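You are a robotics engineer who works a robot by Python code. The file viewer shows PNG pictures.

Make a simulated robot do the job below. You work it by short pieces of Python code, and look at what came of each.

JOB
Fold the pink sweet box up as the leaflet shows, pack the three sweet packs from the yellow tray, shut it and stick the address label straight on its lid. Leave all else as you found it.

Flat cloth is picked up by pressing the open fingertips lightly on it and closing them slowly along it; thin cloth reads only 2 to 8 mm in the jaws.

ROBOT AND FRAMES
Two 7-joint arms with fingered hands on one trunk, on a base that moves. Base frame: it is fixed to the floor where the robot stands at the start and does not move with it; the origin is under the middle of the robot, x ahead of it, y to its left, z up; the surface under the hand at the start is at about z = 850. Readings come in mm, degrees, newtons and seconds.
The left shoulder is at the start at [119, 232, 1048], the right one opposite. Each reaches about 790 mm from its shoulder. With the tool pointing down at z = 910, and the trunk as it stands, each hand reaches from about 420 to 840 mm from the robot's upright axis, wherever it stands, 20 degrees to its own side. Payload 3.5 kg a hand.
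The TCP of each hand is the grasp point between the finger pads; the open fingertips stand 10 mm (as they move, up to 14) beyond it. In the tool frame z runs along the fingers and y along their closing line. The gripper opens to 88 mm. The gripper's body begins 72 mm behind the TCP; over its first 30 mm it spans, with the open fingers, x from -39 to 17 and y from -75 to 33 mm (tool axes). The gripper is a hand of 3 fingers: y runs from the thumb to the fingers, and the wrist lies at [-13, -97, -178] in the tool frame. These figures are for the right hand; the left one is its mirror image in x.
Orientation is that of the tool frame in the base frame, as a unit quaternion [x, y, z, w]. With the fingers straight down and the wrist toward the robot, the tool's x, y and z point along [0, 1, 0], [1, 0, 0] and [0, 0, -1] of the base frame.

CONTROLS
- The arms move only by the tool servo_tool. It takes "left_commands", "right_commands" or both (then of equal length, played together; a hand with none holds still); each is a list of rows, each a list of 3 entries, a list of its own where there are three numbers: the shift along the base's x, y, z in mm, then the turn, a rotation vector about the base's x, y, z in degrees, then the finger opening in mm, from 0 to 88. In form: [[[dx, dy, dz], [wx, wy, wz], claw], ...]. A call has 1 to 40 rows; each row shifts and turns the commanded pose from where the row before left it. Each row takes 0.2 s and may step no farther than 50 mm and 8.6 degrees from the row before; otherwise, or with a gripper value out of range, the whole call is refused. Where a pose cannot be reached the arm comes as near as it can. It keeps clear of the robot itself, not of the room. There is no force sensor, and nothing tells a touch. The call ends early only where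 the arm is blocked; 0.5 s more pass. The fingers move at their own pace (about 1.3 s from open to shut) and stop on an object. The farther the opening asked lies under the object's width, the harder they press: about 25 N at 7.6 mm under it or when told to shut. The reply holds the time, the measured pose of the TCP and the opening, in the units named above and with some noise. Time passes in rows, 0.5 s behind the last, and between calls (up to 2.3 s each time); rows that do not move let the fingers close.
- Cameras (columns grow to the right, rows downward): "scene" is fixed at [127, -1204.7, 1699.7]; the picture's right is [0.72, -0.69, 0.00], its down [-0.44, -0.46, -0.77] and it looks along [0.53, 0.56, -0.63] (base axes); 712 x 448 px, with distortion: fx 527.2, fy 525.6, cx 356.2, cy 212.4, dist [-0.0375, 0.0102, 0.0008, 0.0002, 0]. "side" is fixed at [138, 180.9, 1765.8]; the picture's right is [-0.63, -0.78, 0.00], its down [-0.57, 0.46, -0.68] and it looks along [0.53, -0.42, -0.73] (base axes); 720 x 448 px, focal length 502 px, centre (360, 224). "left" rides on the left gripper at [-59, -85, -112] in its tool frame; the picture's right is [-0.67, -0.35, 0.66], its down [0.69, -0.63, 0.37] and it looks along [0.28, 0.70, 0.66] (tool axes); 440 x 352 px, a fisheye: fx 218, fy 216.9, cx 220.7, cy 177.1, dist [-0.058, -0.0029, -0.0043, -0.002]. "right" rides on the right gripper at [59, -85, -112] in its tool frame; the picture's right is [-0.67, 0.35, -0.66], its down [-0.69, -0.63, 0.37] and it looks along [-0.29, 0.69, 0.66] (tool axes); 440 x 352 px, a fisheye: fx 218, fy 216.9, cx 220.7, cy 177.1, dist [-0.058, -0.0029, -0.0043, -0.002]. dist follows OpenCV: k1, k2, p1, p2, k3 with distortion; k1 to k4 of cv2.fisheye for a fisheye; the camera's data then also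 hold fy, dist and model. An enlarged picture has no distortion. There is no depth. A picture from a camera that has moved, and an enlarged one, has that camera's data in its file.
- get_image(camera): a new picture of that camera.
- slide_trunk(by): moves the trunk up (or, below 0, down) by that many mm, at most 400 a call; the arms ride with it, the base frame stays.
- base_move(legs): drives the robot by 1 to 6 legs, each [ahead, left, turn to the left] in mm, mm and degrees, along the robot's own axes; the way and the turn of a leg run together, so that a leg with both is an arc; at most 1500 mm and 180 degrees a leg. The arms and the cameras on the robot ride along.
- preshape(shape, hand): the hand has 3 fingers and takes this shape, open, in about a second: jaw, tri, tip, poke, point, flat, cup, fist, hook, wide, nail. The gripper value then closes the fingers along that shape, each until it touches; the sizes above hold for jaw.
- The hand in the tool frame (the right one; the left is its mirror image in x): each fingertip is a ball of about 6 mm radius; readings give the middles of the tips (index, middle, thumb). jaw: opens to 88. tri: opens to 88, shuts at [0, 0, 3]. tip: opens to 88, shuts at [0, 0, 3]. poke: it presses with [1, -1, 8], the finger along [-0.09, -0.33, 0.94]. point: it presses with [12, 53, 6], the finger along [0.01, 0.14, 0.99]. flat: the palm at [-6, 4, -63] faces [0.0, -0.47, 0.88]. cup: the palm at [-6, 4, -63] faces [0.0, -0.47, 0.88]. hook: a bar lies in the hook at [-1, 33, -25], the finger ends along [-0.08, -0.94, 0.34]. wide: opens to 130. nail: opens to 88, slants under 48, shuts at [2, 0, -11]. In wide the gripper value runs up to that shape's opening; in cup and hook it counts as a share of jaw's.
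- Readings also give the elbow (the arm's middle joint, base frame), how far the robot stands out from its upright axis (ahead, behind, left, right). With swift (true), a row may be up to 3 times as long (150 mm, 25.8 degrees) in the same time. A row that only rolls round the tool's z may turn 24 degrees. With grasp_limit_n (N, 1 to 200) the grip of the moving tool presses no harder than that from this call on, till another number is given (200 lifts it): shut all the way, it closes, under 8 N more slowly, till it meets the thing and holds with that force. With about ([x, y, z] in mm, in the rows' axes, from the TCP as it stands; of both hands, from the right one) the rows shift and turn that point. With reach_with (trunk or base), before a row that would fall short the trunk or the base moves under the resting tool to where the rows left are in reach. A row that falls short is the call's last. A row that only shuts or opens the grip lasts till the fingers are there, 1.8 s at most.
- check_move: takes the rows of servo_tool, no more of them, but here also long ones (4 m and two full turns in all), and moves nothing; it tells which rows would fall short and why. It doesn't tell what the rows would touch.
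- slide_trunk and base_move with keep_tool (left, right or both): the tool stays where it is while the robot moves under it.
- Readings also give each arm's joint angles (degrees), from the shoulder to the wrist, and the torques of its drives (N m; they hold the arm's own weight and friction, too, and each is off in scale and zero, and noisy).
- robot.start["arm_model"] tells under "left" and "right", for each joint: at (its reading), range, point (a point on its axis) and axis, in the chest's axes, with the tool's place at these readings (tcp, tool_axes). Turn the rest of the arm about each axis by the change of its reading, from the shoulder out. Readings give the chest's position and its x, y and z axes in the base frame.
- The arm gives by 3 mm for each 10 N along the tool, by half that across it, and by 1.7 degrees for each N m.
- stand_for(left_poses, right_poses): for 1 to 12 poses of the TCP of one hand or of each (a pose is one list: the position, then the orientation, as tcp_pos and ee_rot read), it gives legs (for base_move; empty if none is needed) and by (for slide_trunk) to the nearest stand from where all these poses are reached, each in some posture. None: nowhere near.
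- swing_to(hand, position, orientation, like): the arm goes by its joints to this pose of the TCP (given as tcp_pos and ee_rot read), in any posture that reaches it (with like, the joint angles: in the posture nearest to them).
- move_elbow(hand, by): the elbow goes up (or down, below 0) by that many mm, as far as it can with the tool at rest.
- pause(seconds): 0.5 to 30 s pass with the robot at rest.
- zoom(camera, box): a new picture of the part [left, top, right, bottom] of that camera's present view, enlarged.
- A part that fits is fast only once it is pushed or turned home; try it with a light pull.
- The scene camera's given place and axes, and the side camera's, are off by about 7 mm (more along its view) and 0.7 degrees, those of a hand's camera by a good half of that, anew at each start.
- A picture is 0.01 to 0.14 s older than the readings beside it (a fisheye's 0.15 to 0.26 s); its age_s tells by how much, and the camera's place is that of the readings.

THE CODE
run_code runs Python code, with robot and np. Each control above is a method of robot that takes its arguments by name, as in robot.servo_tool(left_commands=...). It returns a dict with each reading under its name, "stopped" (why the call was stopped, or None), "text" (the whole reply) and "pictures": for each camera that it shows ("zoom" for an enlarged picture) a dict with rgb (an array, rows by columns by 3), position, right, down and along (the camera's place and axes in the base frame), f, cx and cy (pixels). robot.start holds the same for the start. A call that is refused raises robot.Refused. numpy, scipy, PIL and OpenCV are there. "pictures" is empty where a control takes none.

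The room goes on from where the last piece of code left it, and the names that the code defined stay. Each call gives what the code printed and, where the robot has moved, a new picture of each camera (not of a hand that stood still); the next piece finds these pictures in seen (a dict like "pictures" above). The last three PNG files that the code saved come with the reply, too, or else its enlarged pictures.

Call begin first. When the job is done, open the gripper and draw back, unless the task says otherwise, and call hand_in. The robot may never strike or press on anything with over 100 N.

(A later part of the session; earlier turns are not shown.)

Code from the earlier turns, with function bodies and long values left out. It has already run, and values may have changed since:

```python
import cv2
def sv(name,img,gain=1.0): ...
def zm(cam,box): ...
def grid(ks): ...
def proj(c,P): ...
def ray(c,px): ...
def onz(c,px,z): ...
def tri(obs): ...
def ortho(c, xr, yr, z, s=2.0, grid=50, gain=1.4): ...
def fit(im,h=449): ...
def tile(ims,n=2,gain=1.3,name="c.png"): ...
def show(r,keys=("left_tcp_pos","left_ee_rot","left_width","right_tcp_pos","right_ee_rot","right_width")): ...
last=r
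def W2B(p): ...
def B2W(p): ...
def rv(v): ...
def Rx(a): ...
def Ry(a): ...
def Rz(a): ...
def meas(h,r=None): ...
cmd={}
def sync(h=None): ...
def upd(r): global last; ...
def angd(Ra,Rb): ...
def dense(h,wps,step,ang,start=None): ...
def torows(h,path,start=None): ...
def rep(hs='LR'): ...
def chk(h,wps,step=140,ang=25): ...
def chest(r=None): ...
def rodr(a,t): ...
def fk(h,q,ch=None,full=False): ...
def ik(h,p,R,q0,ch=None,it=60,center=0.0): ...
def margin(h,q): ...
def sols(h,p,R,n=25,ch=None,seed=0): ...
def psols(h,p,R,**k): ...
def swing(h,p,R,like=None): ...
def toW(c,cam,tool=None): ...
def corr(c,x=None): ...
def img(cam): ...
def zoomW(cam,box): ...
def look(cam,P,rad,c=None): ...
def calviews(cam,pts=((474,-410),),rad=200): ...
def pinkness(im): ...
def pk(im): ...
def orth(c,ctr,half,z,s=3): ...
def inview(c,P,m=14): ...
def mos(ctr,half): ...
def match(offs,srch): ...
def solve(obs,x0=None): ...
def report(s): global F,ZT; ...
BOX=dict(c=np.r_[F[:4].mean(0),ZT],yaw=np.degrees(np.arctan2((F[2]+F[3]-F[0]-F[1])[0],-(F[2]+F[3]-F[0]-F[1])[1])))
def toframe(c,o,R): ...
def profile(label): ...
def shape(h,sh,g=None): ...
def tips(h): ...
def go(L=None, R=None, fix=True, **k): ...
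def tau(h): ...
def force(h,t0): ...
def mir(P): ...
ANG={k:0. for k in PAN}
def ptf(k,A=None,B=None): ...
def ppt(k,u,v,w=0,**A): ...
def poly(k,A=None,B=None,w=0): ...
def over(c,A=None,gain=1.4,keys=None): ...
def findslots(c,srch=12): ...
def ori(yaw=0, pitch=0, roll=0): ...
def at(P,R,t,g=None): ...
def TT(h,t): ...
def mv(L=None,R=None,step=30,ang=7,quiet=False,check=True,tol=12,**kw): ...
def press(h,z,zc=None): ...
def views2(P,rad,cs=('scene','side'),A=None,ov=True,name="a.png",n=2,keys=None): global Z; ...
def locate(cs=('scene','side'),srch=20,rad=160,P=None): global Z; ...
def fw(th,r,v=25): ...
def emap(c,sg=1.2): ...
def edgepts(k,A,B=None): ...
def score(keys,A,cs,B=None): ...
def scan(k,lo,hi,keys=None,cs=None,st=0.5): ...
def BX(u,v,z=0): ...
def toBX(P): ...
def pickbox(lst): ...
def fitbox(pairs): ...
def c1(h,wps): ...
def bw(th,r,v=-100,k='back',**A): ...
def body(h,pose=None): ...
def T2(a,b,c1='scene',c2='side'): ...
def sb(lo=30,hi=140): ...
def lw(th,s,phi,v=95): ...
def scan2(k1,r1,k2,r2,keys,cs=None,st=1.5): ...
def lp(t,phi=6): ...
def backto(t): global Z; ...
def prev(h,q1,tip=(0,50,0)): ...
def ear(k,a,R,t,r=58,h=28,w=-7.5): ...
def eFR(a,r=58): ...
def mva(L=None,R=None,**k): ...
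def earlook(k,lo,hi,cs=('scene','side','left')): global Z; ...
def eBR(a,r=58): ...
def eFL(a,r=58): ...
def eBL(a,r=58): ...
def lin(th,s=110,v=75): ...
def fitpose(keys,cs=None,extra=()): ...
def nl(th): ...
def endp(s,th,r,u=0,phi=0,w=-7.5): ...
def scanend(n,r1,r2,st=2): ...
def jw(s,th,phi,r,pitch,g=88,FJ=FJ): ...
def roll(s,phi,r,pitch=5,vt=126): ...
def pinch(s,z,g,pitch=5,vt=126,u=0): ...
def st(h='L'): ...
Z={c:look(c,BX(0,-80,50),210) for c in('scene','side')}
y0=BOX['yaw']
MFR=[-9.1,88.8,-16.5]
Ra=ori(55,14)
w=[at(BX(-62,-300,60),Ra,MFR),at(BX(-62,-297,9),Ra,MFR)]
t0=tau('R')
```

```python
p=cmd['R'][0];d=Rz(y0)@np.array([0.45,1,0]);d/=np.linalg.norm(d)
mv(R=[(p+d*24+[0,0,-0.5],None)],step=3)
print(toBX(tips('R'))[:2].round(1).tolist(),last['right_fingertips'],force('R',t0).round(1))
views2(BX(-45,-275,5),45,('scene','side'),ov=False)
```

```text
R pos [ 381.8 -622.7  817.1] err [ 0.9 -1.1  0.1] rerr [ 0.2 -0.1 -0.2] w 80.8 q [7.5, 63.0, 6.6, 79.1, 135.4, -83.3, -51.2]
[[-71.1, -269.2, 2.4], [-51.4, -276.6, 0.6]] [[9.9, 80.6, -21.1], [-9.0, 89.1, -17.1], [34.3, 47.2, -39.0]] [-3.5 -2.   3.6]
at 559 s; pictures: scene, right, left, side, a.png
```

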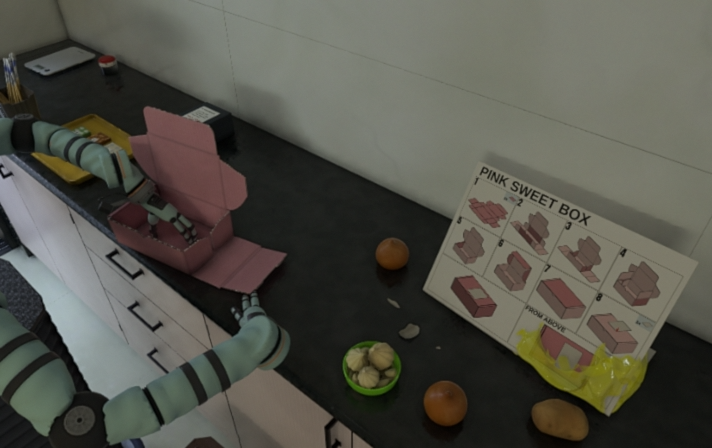

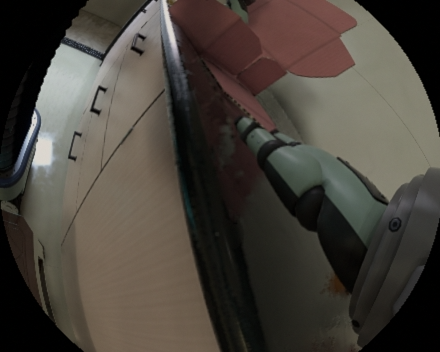

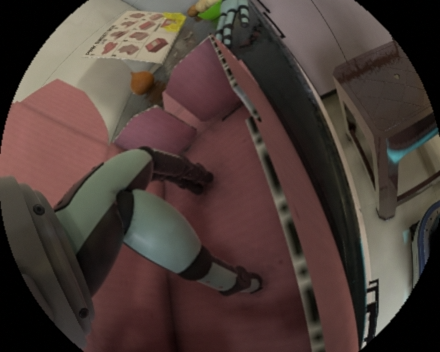

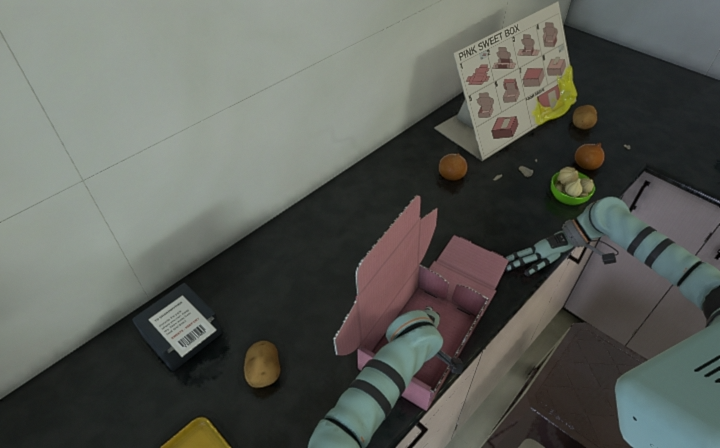

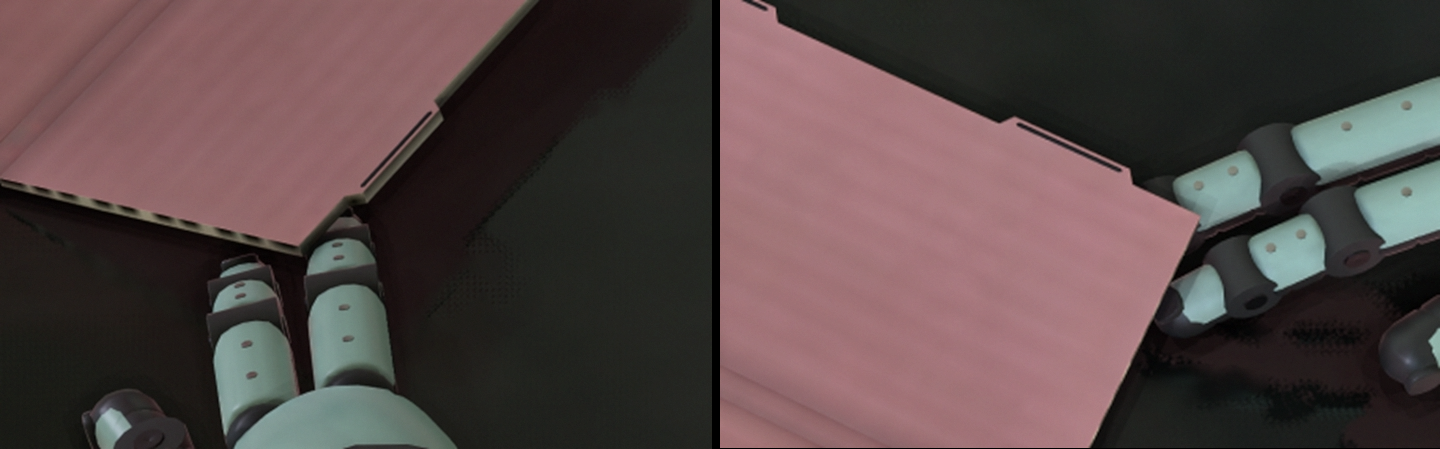

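```python
w=[at(endp(-1,8,150,-45),ori(58,14),MFR),at(endp(-1,20,130,-30),ori(65,15),MFR),at(endp(-1,35,110,-18),ori(72,15),MFR),at(endp(-1,50,105,-8,8),ori(80,15),MFR)]
mva(R=w,step=7)
Z={c:look(c,BX(0,-130,70),150) for c in('scene','side')}
scanend('R',(30,60),(0,50));a=[over(Z[c]) for c in Z]
Rb=ori(y0+80,15)
mva(R=[at(endp(-1,t,r,0,p),Rb,MFR) for t,r,p in ((60,108,10),(70,112,12),(80,118,14),(90,125,18))],step=7)
Z={c:look(c,BX(0,-110,70),150) for c in('scene','side')}
scanend('R',(70,100),(0,60));a+=[over(Z[c]) for c in Z]
tile(a,2,1,"a.png")
```

```text
R pos [ 438.6 -544.6  893.5] err [-0.1  0.2  0.6] rerr [-0.1  0.1  0.2] w 80.8 q [35.7, 63.8, -10.2, 70.8, 149.2, -108.0, -45.4]
end R [25.1 48.  26. ]
R pos [ 447.  -469.8  938.9] err [-0.2  0.5 -1. ] rerr [ 0.3 -0.2 -0.4] w 80.8 q [45.7, 61.5, -16.4, 76.6, 152.9, -112.3, -37.8]
end R [26.4 92.  16. ]
at 569 s; pictures: scene, right, left, side, a.png
```

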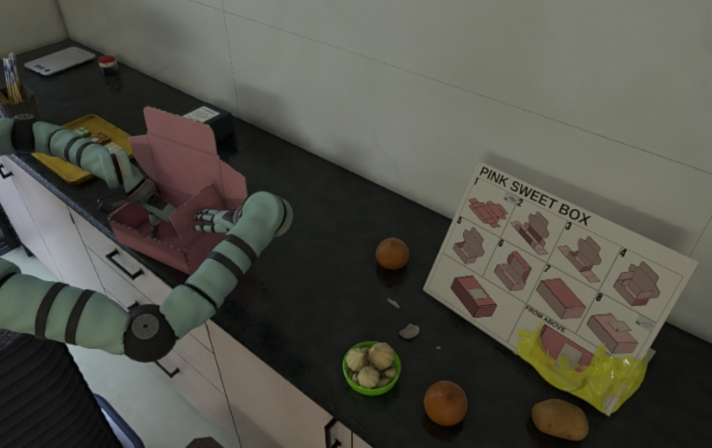

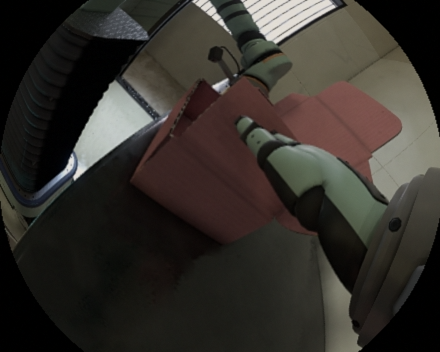

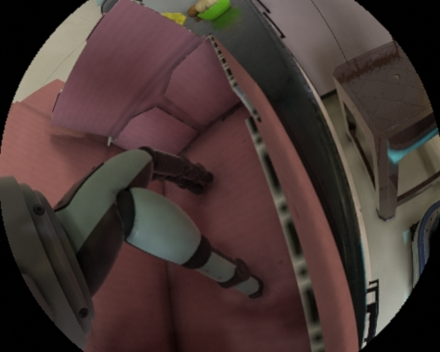

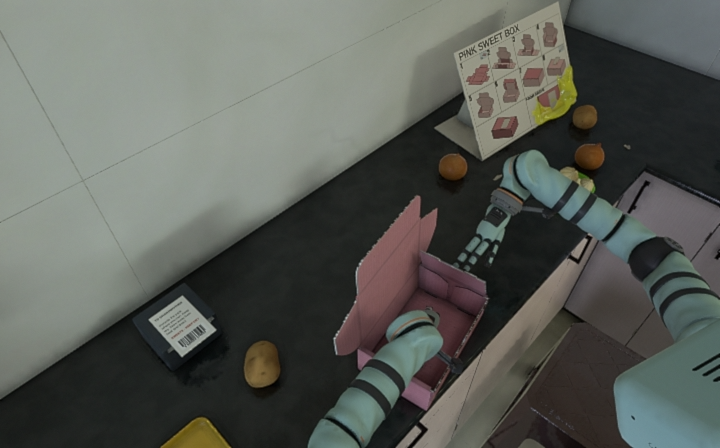

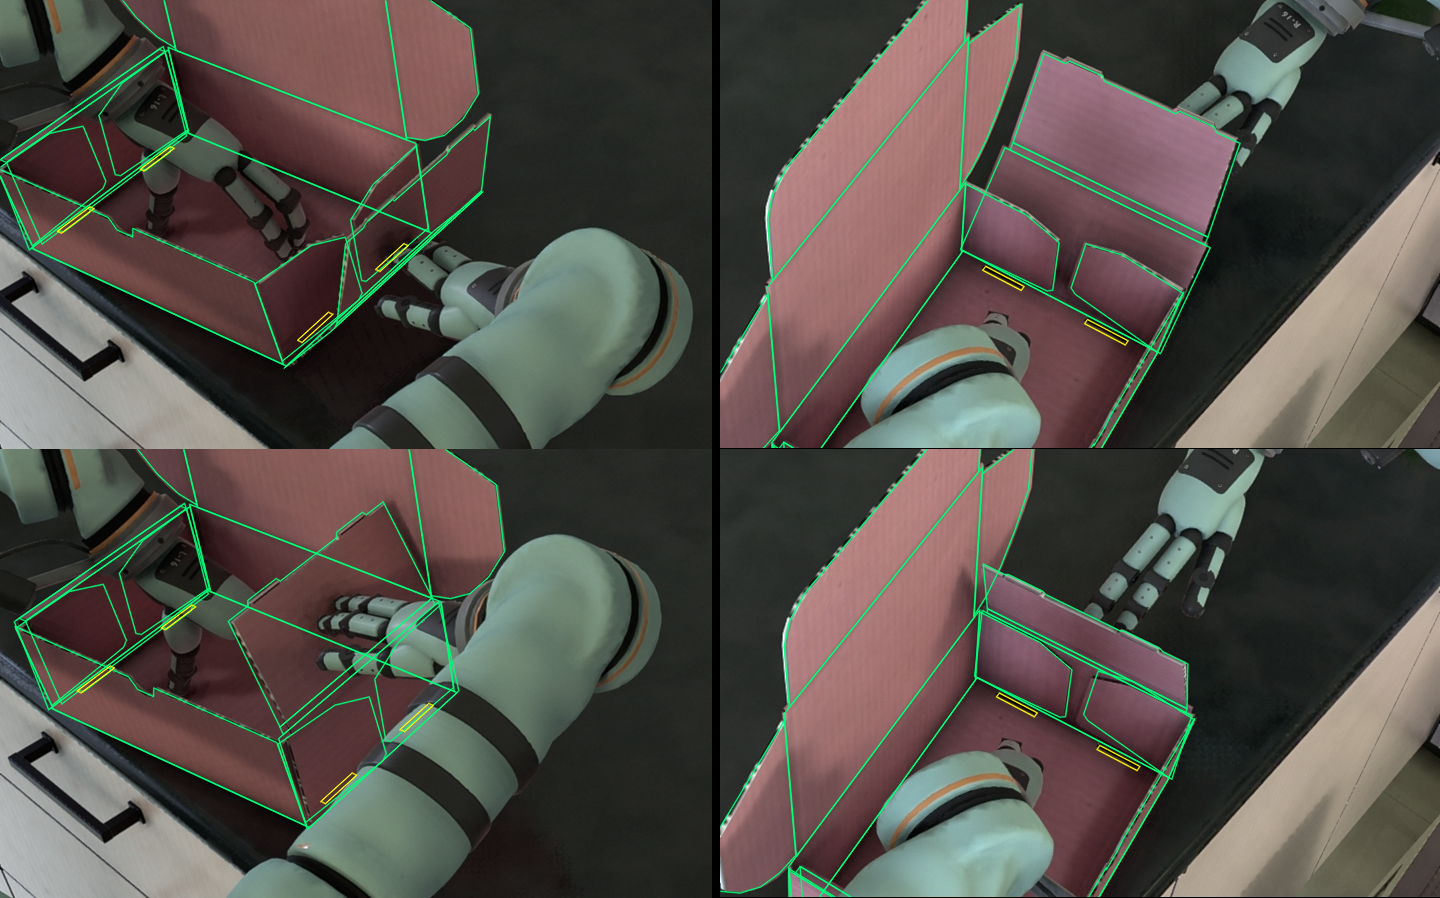

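```python
mva(R=[at(endp(-1,90,r,0,p),Rb,MFR) for p,r in ((25,130),(35,134),(45,136),(55,136),(68,136))],step=6,quiet=True)
mv(R=[at(endp(-1,t,136,0,p),Rb,MFR) for t,p in ((90,50),(85,30),(70,20),(55,15),(45,10))],step=10,quiet=True)
mva(R=[(cmd['R'][0]+[-20,0,90],ori(y0+75,10))],quiet=True)
shape('R','jaw',88)
mva(L=[(BX(-8,0,22),ori(y0-75))],quiet=True)
go(L=[(BX(-8,48,22),ori(y0-78),60)]);press('L',855.5)
Z={c:look(c,BX(0,-60,60),200) for c in('scene','side')}
fitpose(['front','lid','flL','flR','tuck','outL'],extra=('back','front'));y0=BOX['yaw']
scanend('R',(40,90),(0,70));a=[over(Z[c]) for c in Z]
w=[jw(-1,52,25,136,15)]+[jw(-1,t,p,138,pi) for t,p,pi in ((66,36,15),(78,38,15),(90,42,15),(90,55,13),(90,70,10),(90,85,6),(90,100,5))]
c1('R',w)
tile(a,2,1,"a.png")
```

```text
R jaw 84.5 [[5.4, 50.2, 2.6], [-9.3, 50.3, 2.9], [0.6, -51.0, 0.6]]
L pos [ 414.6 -232.8  875.9] err [-0.8  1.1 -1.1] rerr [ 0.  -0.2 -0.1] w 59.6 q [81.2, 32.0, -71.4, 97.7, 82.6, -62.1, 34.9]
L press [ 413.9 -234.4  863.5] [860.9 861.1 860.1] F [ 0.2  4.4 16.6]
BOX [ 432.8 -279.8] 11.41 {'back': 87.1, 'front': 87.2} score 24.8
end R [26.9 62.  26. ]
R right hand would fall short: row 2 (row 2: joint 5 at its end (1 is at the shoulder); short by 29.0 mm and 6.0 degrees; another posture of the arm reaches the last pose; with reach_with the robot looks for a place from which the rows are in reach)
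at 583 s; pictures: scene, right, left, side, a.png
```

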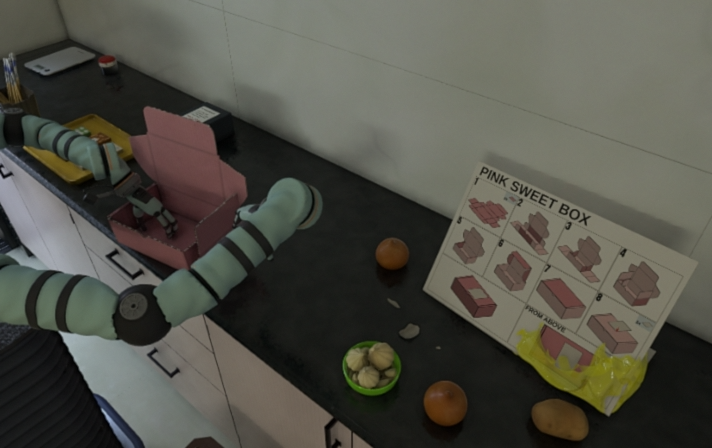

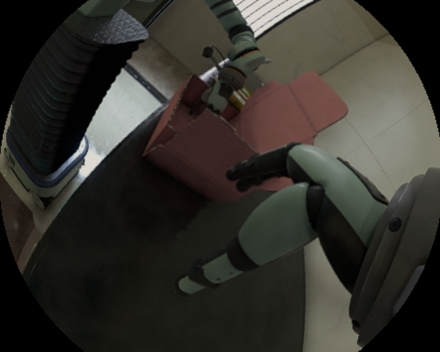

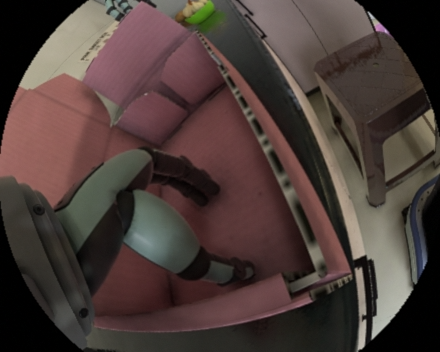

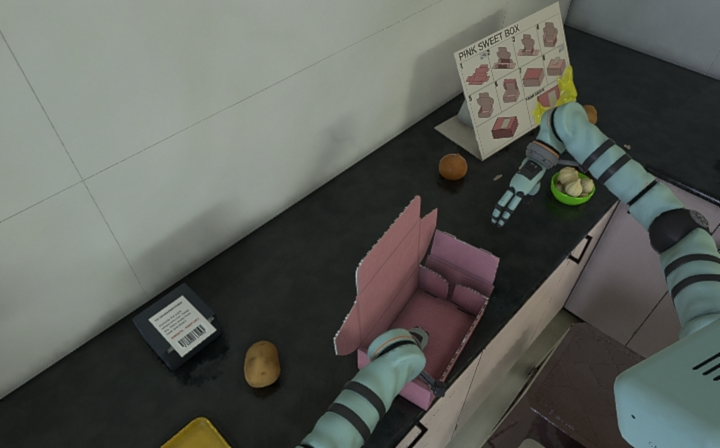

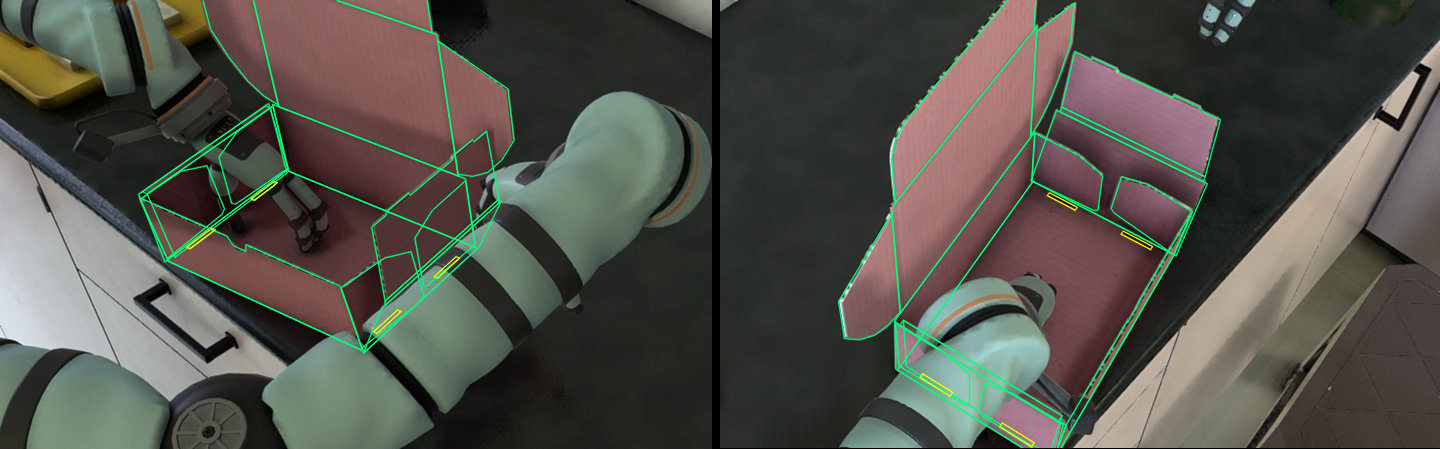

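```python
def jw2(s,th,phi,r,pitch,yaw,g=88):
    return at(endp(s,th,r,0,phi),ori(y0-yaw*s,pitch),np.array([2*s,(g+12)/2,2.6]),g)
w=[jw2(-1,52,20,136,15,70)]+[jw2(-1,t,p,138,pi,yw) for t,p,pi,yw in ((66,30,15,72),(78,36,15,76),(90,42,15,80),(90,55,13,85),(90,70,10,90),(90,85,6,90),(90,100,5,90))]
c1('R',w+[roll(-1,p,135) for p in (120,150,180)])
go(R=w[:1])
mva(R=w[1:],step=7)
Z={c:look(c,BX(0,-90,70),120) for c in('scene','side','left')}
scanend('R',(80,104),(80,120))
tile([over(Z[c]) for c in ('scene','side')]+[np.clip(Z[c]['rgb']*1.4,0,255) for c in ('side','left')],2,1,"a.png")
```

```text
R every row is in reach
R pos [ 461.7 -515.2  958.2] err [0.1 0.8 1.4] rerr [ 0.  -0.1 -0.4] w 84.5 q [45.7, 65.9, -14.7, 72.1, 152.2, -109.1, -37.2]
R pos [ 452.5 -388.3  931.7] err [-0.  -0.8 -1.1] rerr [0.3 0.2 0.1] w 85.8 q [56.3, 55.0, -27.9, 82.0, 144.6, -112.8, -32.4]
end R [32.8 90.  96. ]
at 590 s; pictures: scene, right, side, a.png
```

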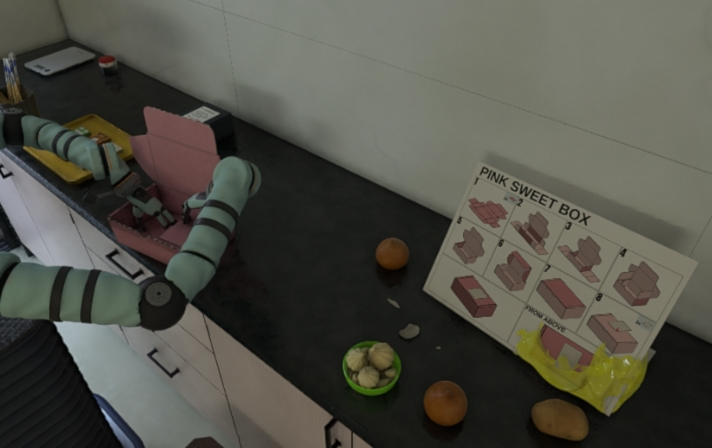

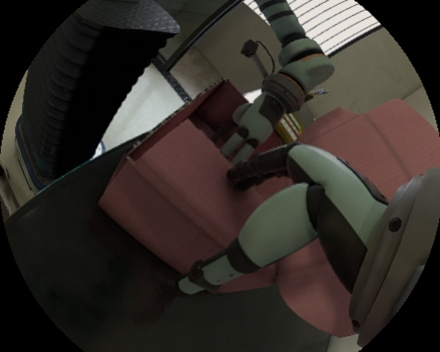

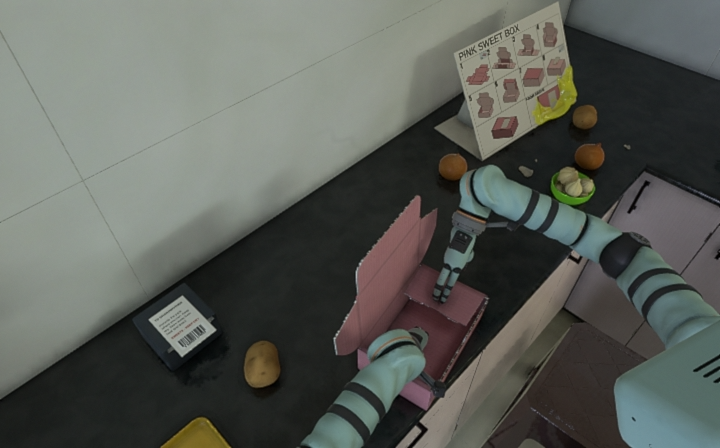

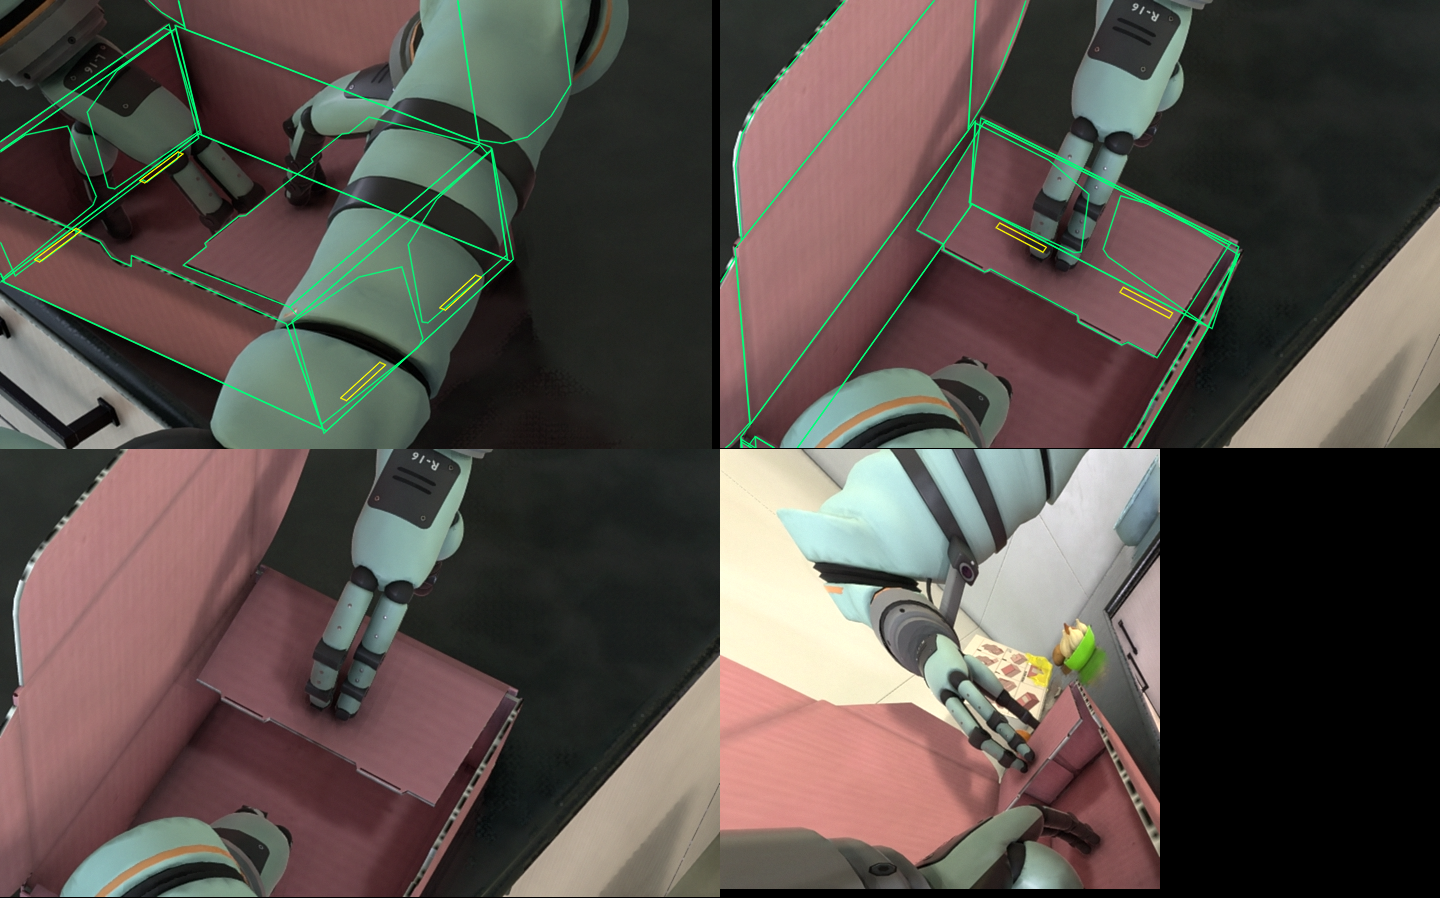

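```python
w=[jw(-1,90,100,138,5,76),jw(-1,90,105,138,5,66)]+[roll(-1,p,r)+(2,) for p,r in ((112,138),(120,139),(128,140),(136,142),(144,145),(150,148),(156,149))]
mva(R=w,step=6,grasp_limit_n=200);st('R')
mva(R=[pinch(-1,19,g,p)+(2,) for g,p in ((30,6),(24,6),(18,7),(11,8))],quiet=True)
mv(R=[(None,None,0,1)],quiet=True);st('R')
for i in range(3):
    upd(robot.pause(seconds=2));st('R')
Z={c:look(c,BX(0,-105,40),85) for c in('side','left')}
ANG['outR']=90;ANG['topR']=ANG['inR']=90
tile([over(Z[c],gain=1.8,keys=['outR','inR','front','back']) for c in Z]+[np.clip(Z[c]['rgb']*1.8,0,255) for c in Z],2,1,"a.png")
```

```text
R pos [ 451.3 -381.4  878.4] err [ 0.1 -0.6 -0.5] rerr [-0.4  0.2  0. ] w 32.1 q [51.4, 50.4, -26.6, 81.1, 137.0, -110.7, -36.3]
[ -82.   -81.4 -122.6] [22.9 22.2 19.9] 32.1 [21.1, 21.7, -19.6] 0.4
[ -95.9  -94.6 -121.8] [21.9 22.3 19.2] 18.9 [14.9, 16.3, -11.1] 0.31
[-106.2 -105.9 -122.4] [20.1 22.5 20. ] 11.4 [8.7, 9.4, -7.3] 1.05
[-106.1 -106.1 -122.1] [20.8 22.3 19.9] 11.9 [8.7, 8.9, -7.3] 0.97
[-106.2 -105.2 -122.5] [21.  22.6 20.3] 11.5 [8.4, 9.6, -7.8] 1.02
at 603 s; pictures: scene, right, left, side, a.png
```

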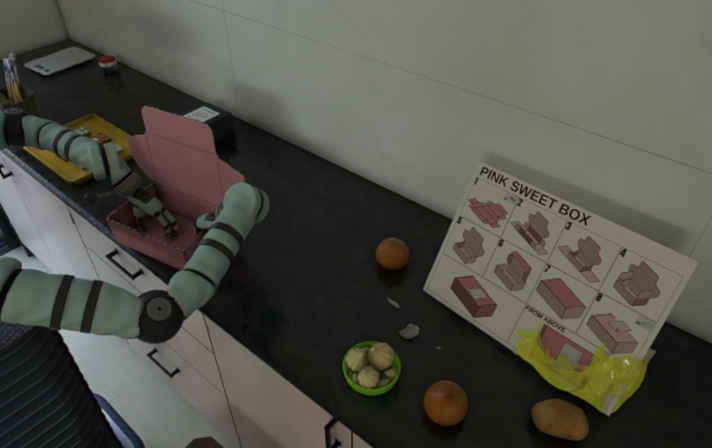

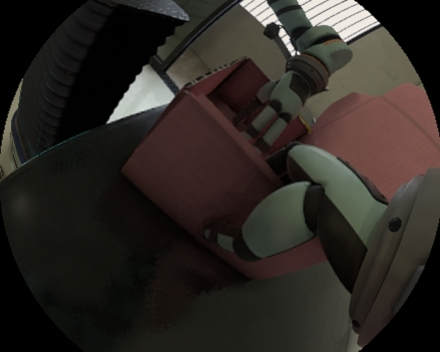

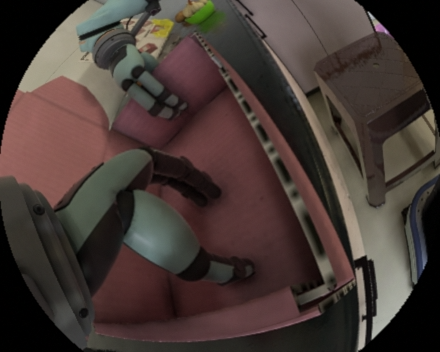

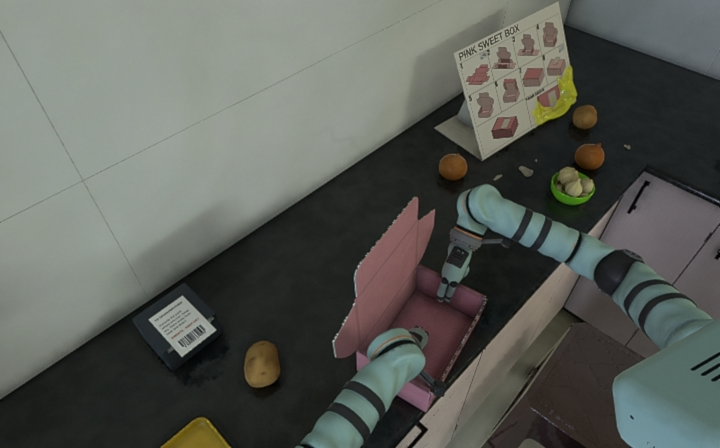

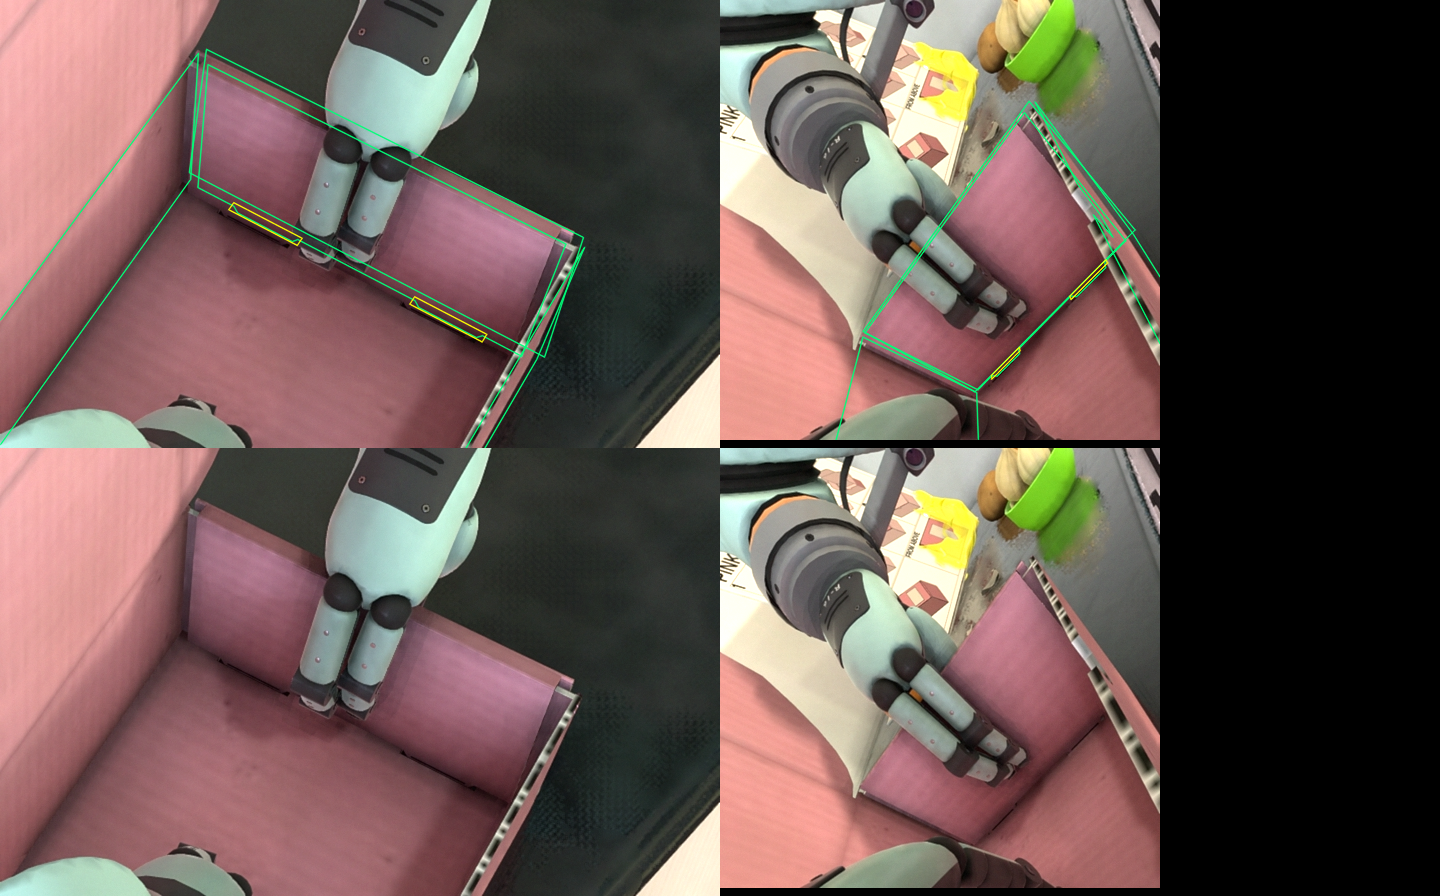

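```python
ANG['eFR']=ANG['eBR']=90
mv(R=[(None,None,36,1)],quiet=True)
mva(L=[(BX(-8,48,40),ori(y0-78)),(BX(-8,50,115),None)],R=[(BX(0,-114,60),ori(y0+90,5))],step=15,quiet=True)
Z={c:look(c,BX(0,0,60),200) for c in('scene','side')}
fitpose(['front','lid','flL','flR','tuck','outL','outR'],extra=('back','front'));y0=BOX['yaw']
a=[over(Z[c]) for c in Z]
go(L=[(BX(0,114,110),ori(y0-90,3),36),(BX(0,114,55),None)],R=[(BX(0,-114,55),ori(y0+90,3),36)],step=20)
mv(L=[(None,None,0,1)],R=[(None,None,0,1)],grasp_limit_n=8)
c0=BOX['c'].copy();c1_=np.array([452,-205,854.]);wl=[];wr=[]
for s in np.linspace(0,1,7):
    BOX['c']=c0+(c1_-c0)*s;BOX['yaw']=y0*(1-s)
    wl.append((BX(0,114,59),ori(BOX['yaw']-90,3)));wr.append((BX(0,-114,59),ori(BOX['yaw']+90,3)))
wl.append((BX(0,114,55),None));wr.append((BX(0,-114,55),None))
mv(L=wl,R=wr,step=25)
mv(L=[(None,None,40,1)],R=[(None,None,40,1)],quiet=True)
mv(L=[(BX(0,114,115),None),(BX(-30,260,170),ori(-70,3))],R=[(BX(0,-114,115),None),(BX(-60,-300,170),ori(55,3))],quiet=True)
Z={c:look(c,BX(0,0,60),200) for c in('scene','side')}
fitpose(['front','lid','flL','flR','tuck','outL','outR'],extra=('back','front'));y0=BOX['yaw']
tile([over(Z[c]) for c in Z]+[np.clip(Z[c]['rgb']*1.5,0,255) for c in Z],2,1,"a.png")
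```

```text
BOX [ 432.3 -275.5] 11.85 {'back': 87.0, 'front': 87.3} score 21.3
L pos [ 410.1 -162.7  909.1] err [ 1.2  1.3 -0.9] rerr [-0.  -0.1 -0.1] w 37.3 q [76.4, 45.0, -63.4, 105.3, 98.9, -62.3, 11.4]
R pos [ 457.  -385.1  911.5] err [1.3 2.  1.5] rerr [ 0.  -0.2  0.1] w 36.1 q [55.3, 53.0, -27.8, 82.1, 140.1, -112.6, -33.1]
L pos [ 410.1 -163.   909. ] err [ 1.2  1.  -1. ] rerr [-0.  -0.1 -0.2] w 8.5 q [76.4, 45.0, -63.5, 105.3, 98.9, -62.3, 11.4]
R pos [ 456.6 -385.4  911. ] err [0.8 1.7 1. ] rerr [-0.1  0.1  0.2] w 6.6 q [55.6, 53.0, -28.2, 81.9, 140.4, -112.9, -32.7]
L pos [455.2 -91.6 908.4] err [ 3.2 -0.6 -1.6] rerr [-0.  -0.3  0.1] w 7.9 q [72.6, 49.2, -57.0, 92.5, 122.0, -72.4, -20.1]
R pos [ 452.1 -315.9  910.6] err [0.1 3.1 0.6] rerr [0.1 0.3 0.1] w 6.7 q [54.5, 49.2, -29.3, 92.4, 125.5, -98.2, -19.3]
BOX [ 451.6 -201.8] -0.35 {'back': 87.1, 'front': 87.5} score 23.7
at 620 s; pictures: scene, right, left, side, a.png
```

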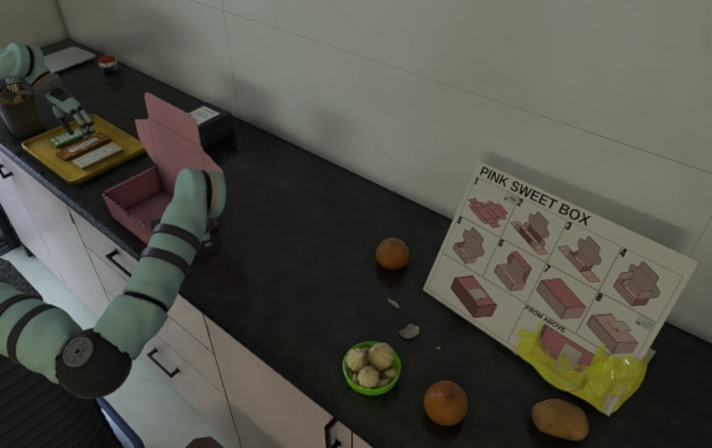

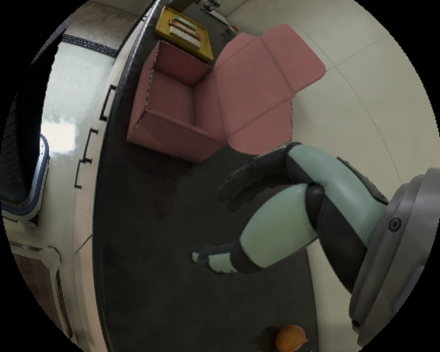

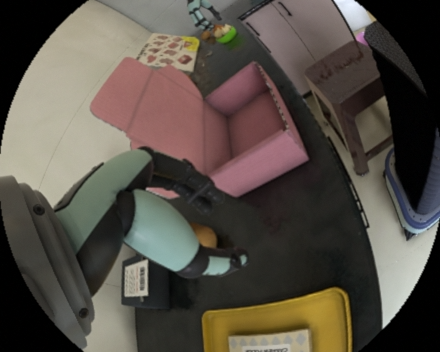

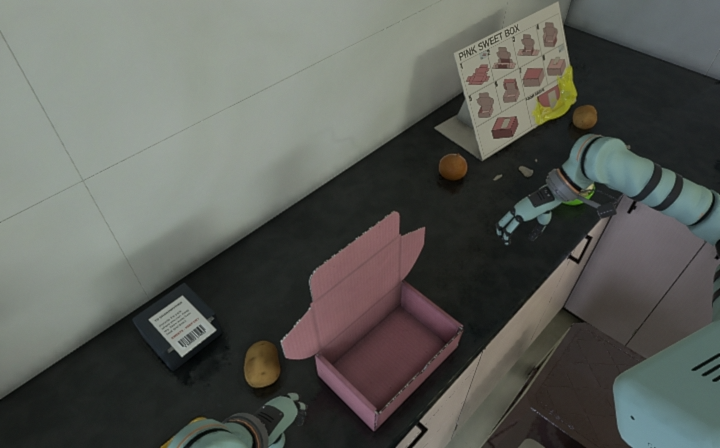

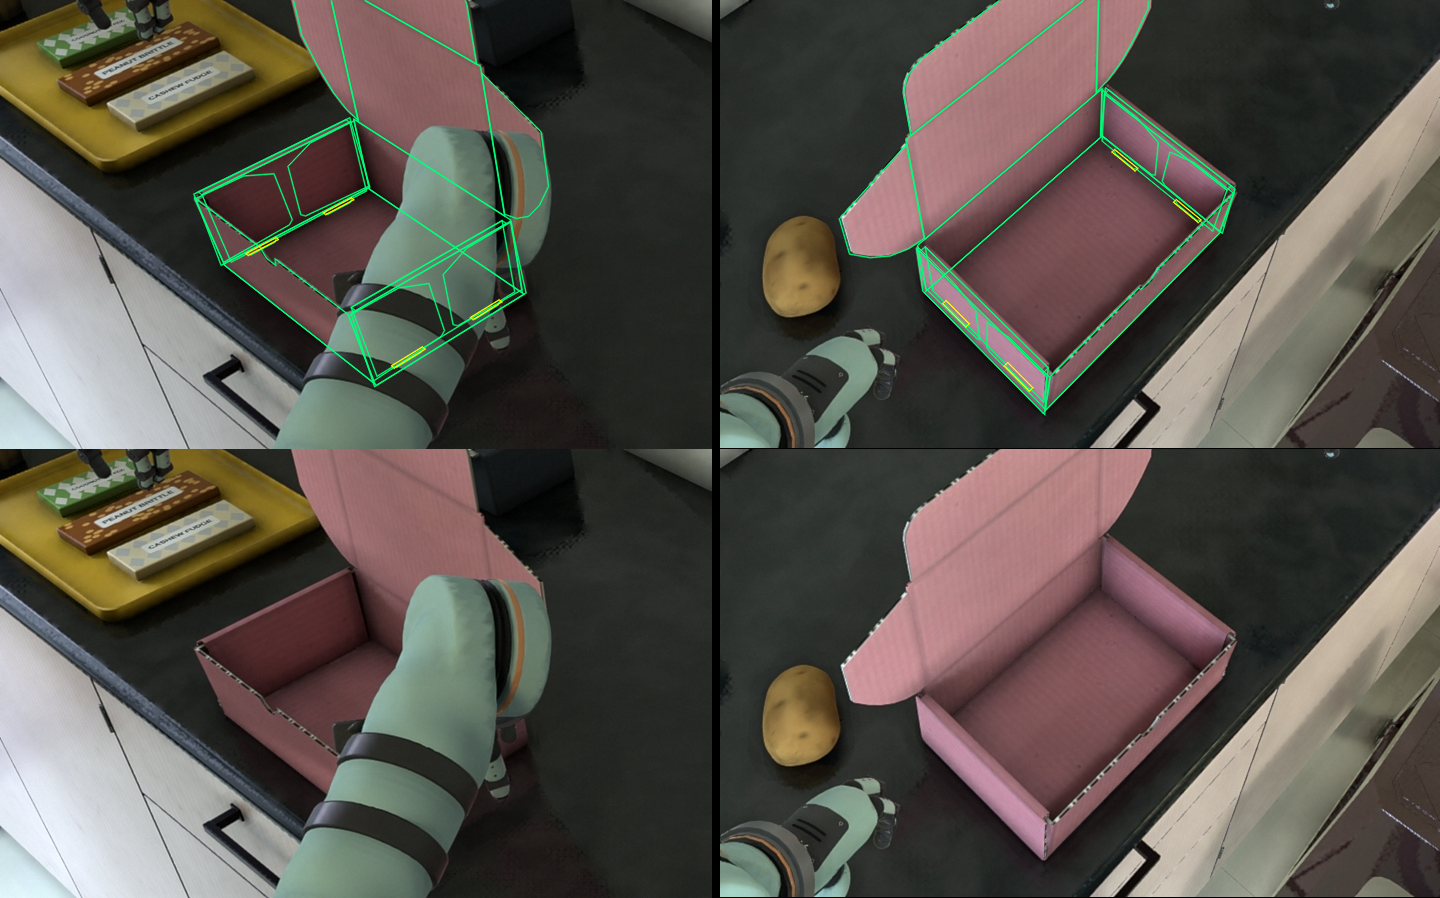

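```python
go(L=[((440,130,1040),ori(-10,0))])
Z={'scene':look('scene',(490,270,865),130),'left':look('left',(490,270,865),130)}
a=[ortho(Z[c],(340,660),(90,450),872,2,50,1.4) for c in Z]
tile(a,2,1,"a.png")
tile([cv2.resize(Z[c]['rgb'],None,fx=1.5,fy=1.5) for c in Z],2,1.4,"b.png")
```

```text
L pos [ 440.6  130.3 1039.5] err [ 0.6  0.3 -0.5] rerr [0.2 0.1 0.2] w 39.7 q [78.2, 92.3, -54.9, 120.7, 101.4, -76.8, 65.9]
at 623 s; pictures: scene, left, side, a.png
```

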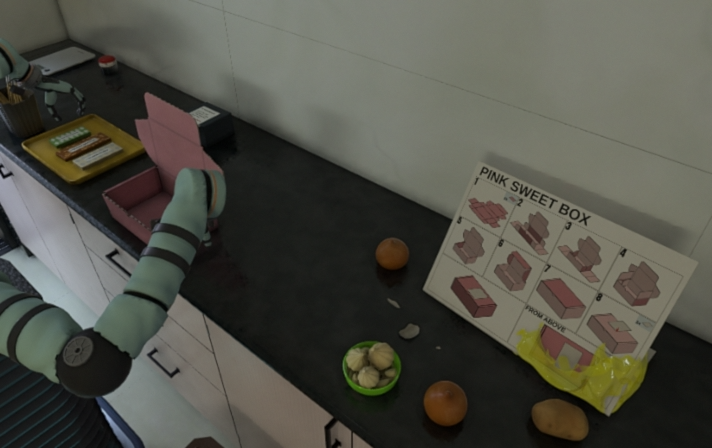

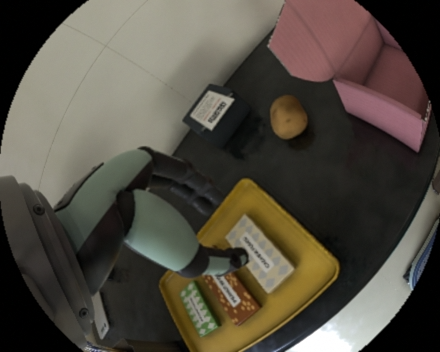

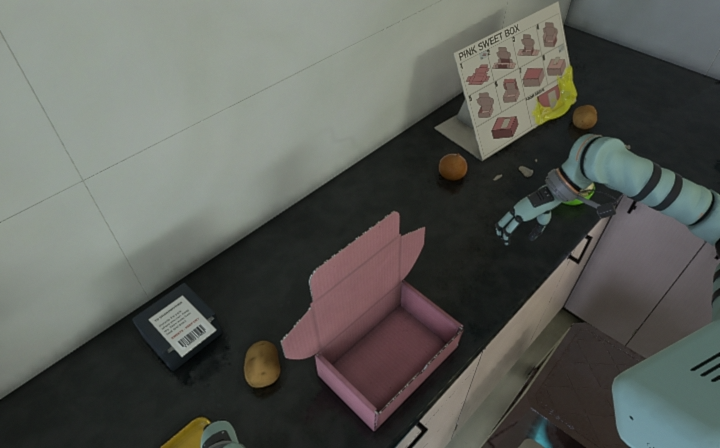

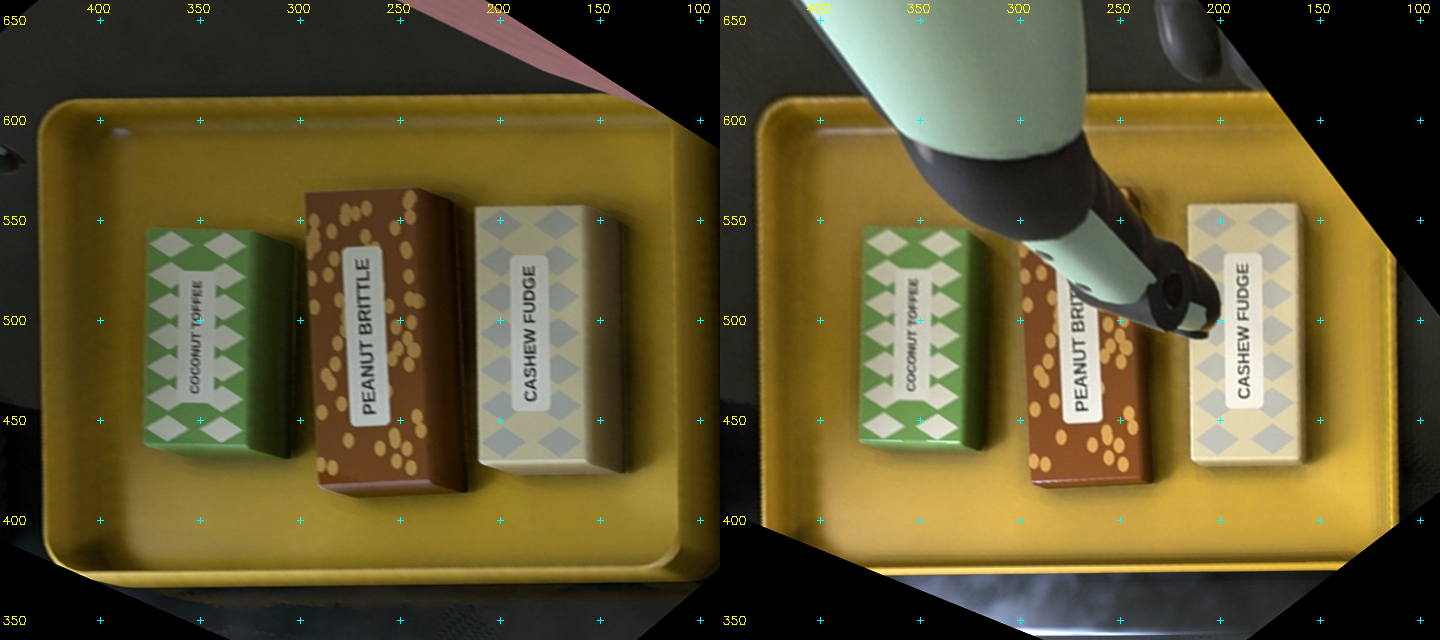

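```python
def tri_o(pa,pb,z=872,x1=660,y1=450,s=2,ca='scene',cb='left'):
    A=np.array([x1-pa[1]/s,y1-pa[0]/s,z]);B=np.array([x1-pb[1]/s,y1-pb[0]/s,z])
    P,e=tri([(Z[ca],proj(Z[ca],A)[0]),(Z[cb],proj(Z[cb],B)[0])]);print(P.round(1),round(e[0],1));return P
for n,pa,pb in (("cas FL",(475,207),(468,204)),("cas NL",(478,462),(471,462)),("cas FR",(584,205),(577,203)),("cas NR",(586,461),(580,461)),("cas NR bottom",(626,473),(587,465)),
 ("pea NL",(318,484),(312,481)),("pea NR",(428,481),(422,480)),("pea NR bottom",(468,492),(433,484)),("coc FL",(147,228),(143,227)),("coc NL",(144,445),(139,442)),("coc NR",(247,447),(243,444)),("coc NR bottom",(291,459),(263,450))):
    print(n,end=" ");tri_o(pa,pb)
```

```text
cas FL [558.7 216.7 870. ] 0.7
cas NL [430.1 215.8 869.1] 0.3
cas FR [559.5 162.  869.9] 0.5
cas NR [430.4 160.6 869.8] 0.2
cas NR bottom [431.2 160.4 857.6] 0.3
pea NL [419.9 296.3 869. ] 0.4
pea NR [420.7 240.4 869.4] 0.1
pea NR bottom [421.6 241.6 857.1] 0.1
coc FL [547.5 380.2 870.2] 0.3
coc NL [439.6 383.9 868.8] 0.4
coc NR [438.2 330.4 869.9] 0.5
coc NR bottom [438.8 330.7 857.6] 0.7
at 623 s; pictures: none, as the robot has not moved
```

```python
Z={'scene':zoomW('scene',[0,30,130,160]),'right':look('right',(430,520,950),170)}
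tile([Z[c]['rgb'] for c in Z],2,1.6,"a.png")
for yaw in (-90,90):
    for p in ((493,271,866),(493,355,866)):
        print(yaw,p);psols('L',p,ori(yaw),n=14)
```

```text
-90 (493, 271, 866)
L [ 70.  65. -66.  42. -83. 105.  44.] marg 40.0 elbow [ 232.  297. 1096.] wrist [ 506.  368. 1044.]
L [  60.   57.  -31.   41. -119.  119.   41.] marg 39.0 elbow [ 230.  289. 1056.] wrist [ 506.  368. 1044.]
L [  87.   65. -112.   42.  -45.   95.   37.] marg 35.0 elbow [ 249.  283. 1141.] wrist [ 506.  368. 1044.]
L [  57.   52.  -12.   41.  131. -129.  -52.] marg 33.0 elbow [ 234.  276. 1036.] wrist [ 506.  368. 1044.]
L [  89.   28.  119.   42.  -19. -138.  -89.] marg 26.0 elbow [ 311.  164. 1100.] wrist [ 506.  368. 1044.]
L [  93.   62. -131.   41. -152.  -94.  -92.] marg 12.0 elbow [ 260.  269. 1155.] wrist [ 506.  368. 1044.]
-90 (493, 355, 866)
90 (493, 271, 866)
L [  99.   66. -114.   83. -131.   95.  -77.] marg 33.0 elbow [ 253.  271. 1191.] wrist [ 480.  174. 1044.]
L [  56.   -1.   42.   83.  -18. -120.   91.] marg 22.0 elbow [244.  57. 930.] wrist [ 480.  174. 1044.]
L [ 108.   -5.  129.   83.   44.   50. -141.] marg 18.0 elbow [ 304.  -32. 1139.] wrist [ 480.  174. 1044.]
L [ 82. -13.  86.  84. -67. -81.  66.] marg 10.0 elbow [ 279.  -29. 1022.] wrist [ 480.  174. 1044.]
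L [  77.  -13.   78.   83.   70.   87. -162.] marg 10.0 elbow [ 273.  -21. 1003.] wrist [ 480.  174. 1044.]
90 (493, 355, 866)
L [  95.   71. -112.   75. -130.   88.  -85.] marg 34.0 elbow [ 231.  297. 1182.] wrist [ 480.  258. 1044.]
L [  57.   10.   46.   75.  -16. -112.   84.] marg 33.0 elbow [254. 113. 943.] wrist [ 480.  258. 1044.]
L [ 80.  -0.  88.  76. -63. -78.  60.] marg 23.0 elbow [ 299.   36. 1024.] wrist [ 480.  258. 1044.]
L [ 104.    8.  129.   75.   43.   46. -145.] marg 18.0 elbow [ 323.   38. 1141.] wrist [ 480.  258. 1044.]
L [  70.    2.   71.   75.   79.   92. -168.] marg 4.0 elbow [283.  58. 985.] wrist [ 480.  258. 1044.]
at 623 s; pictures: a.png
```

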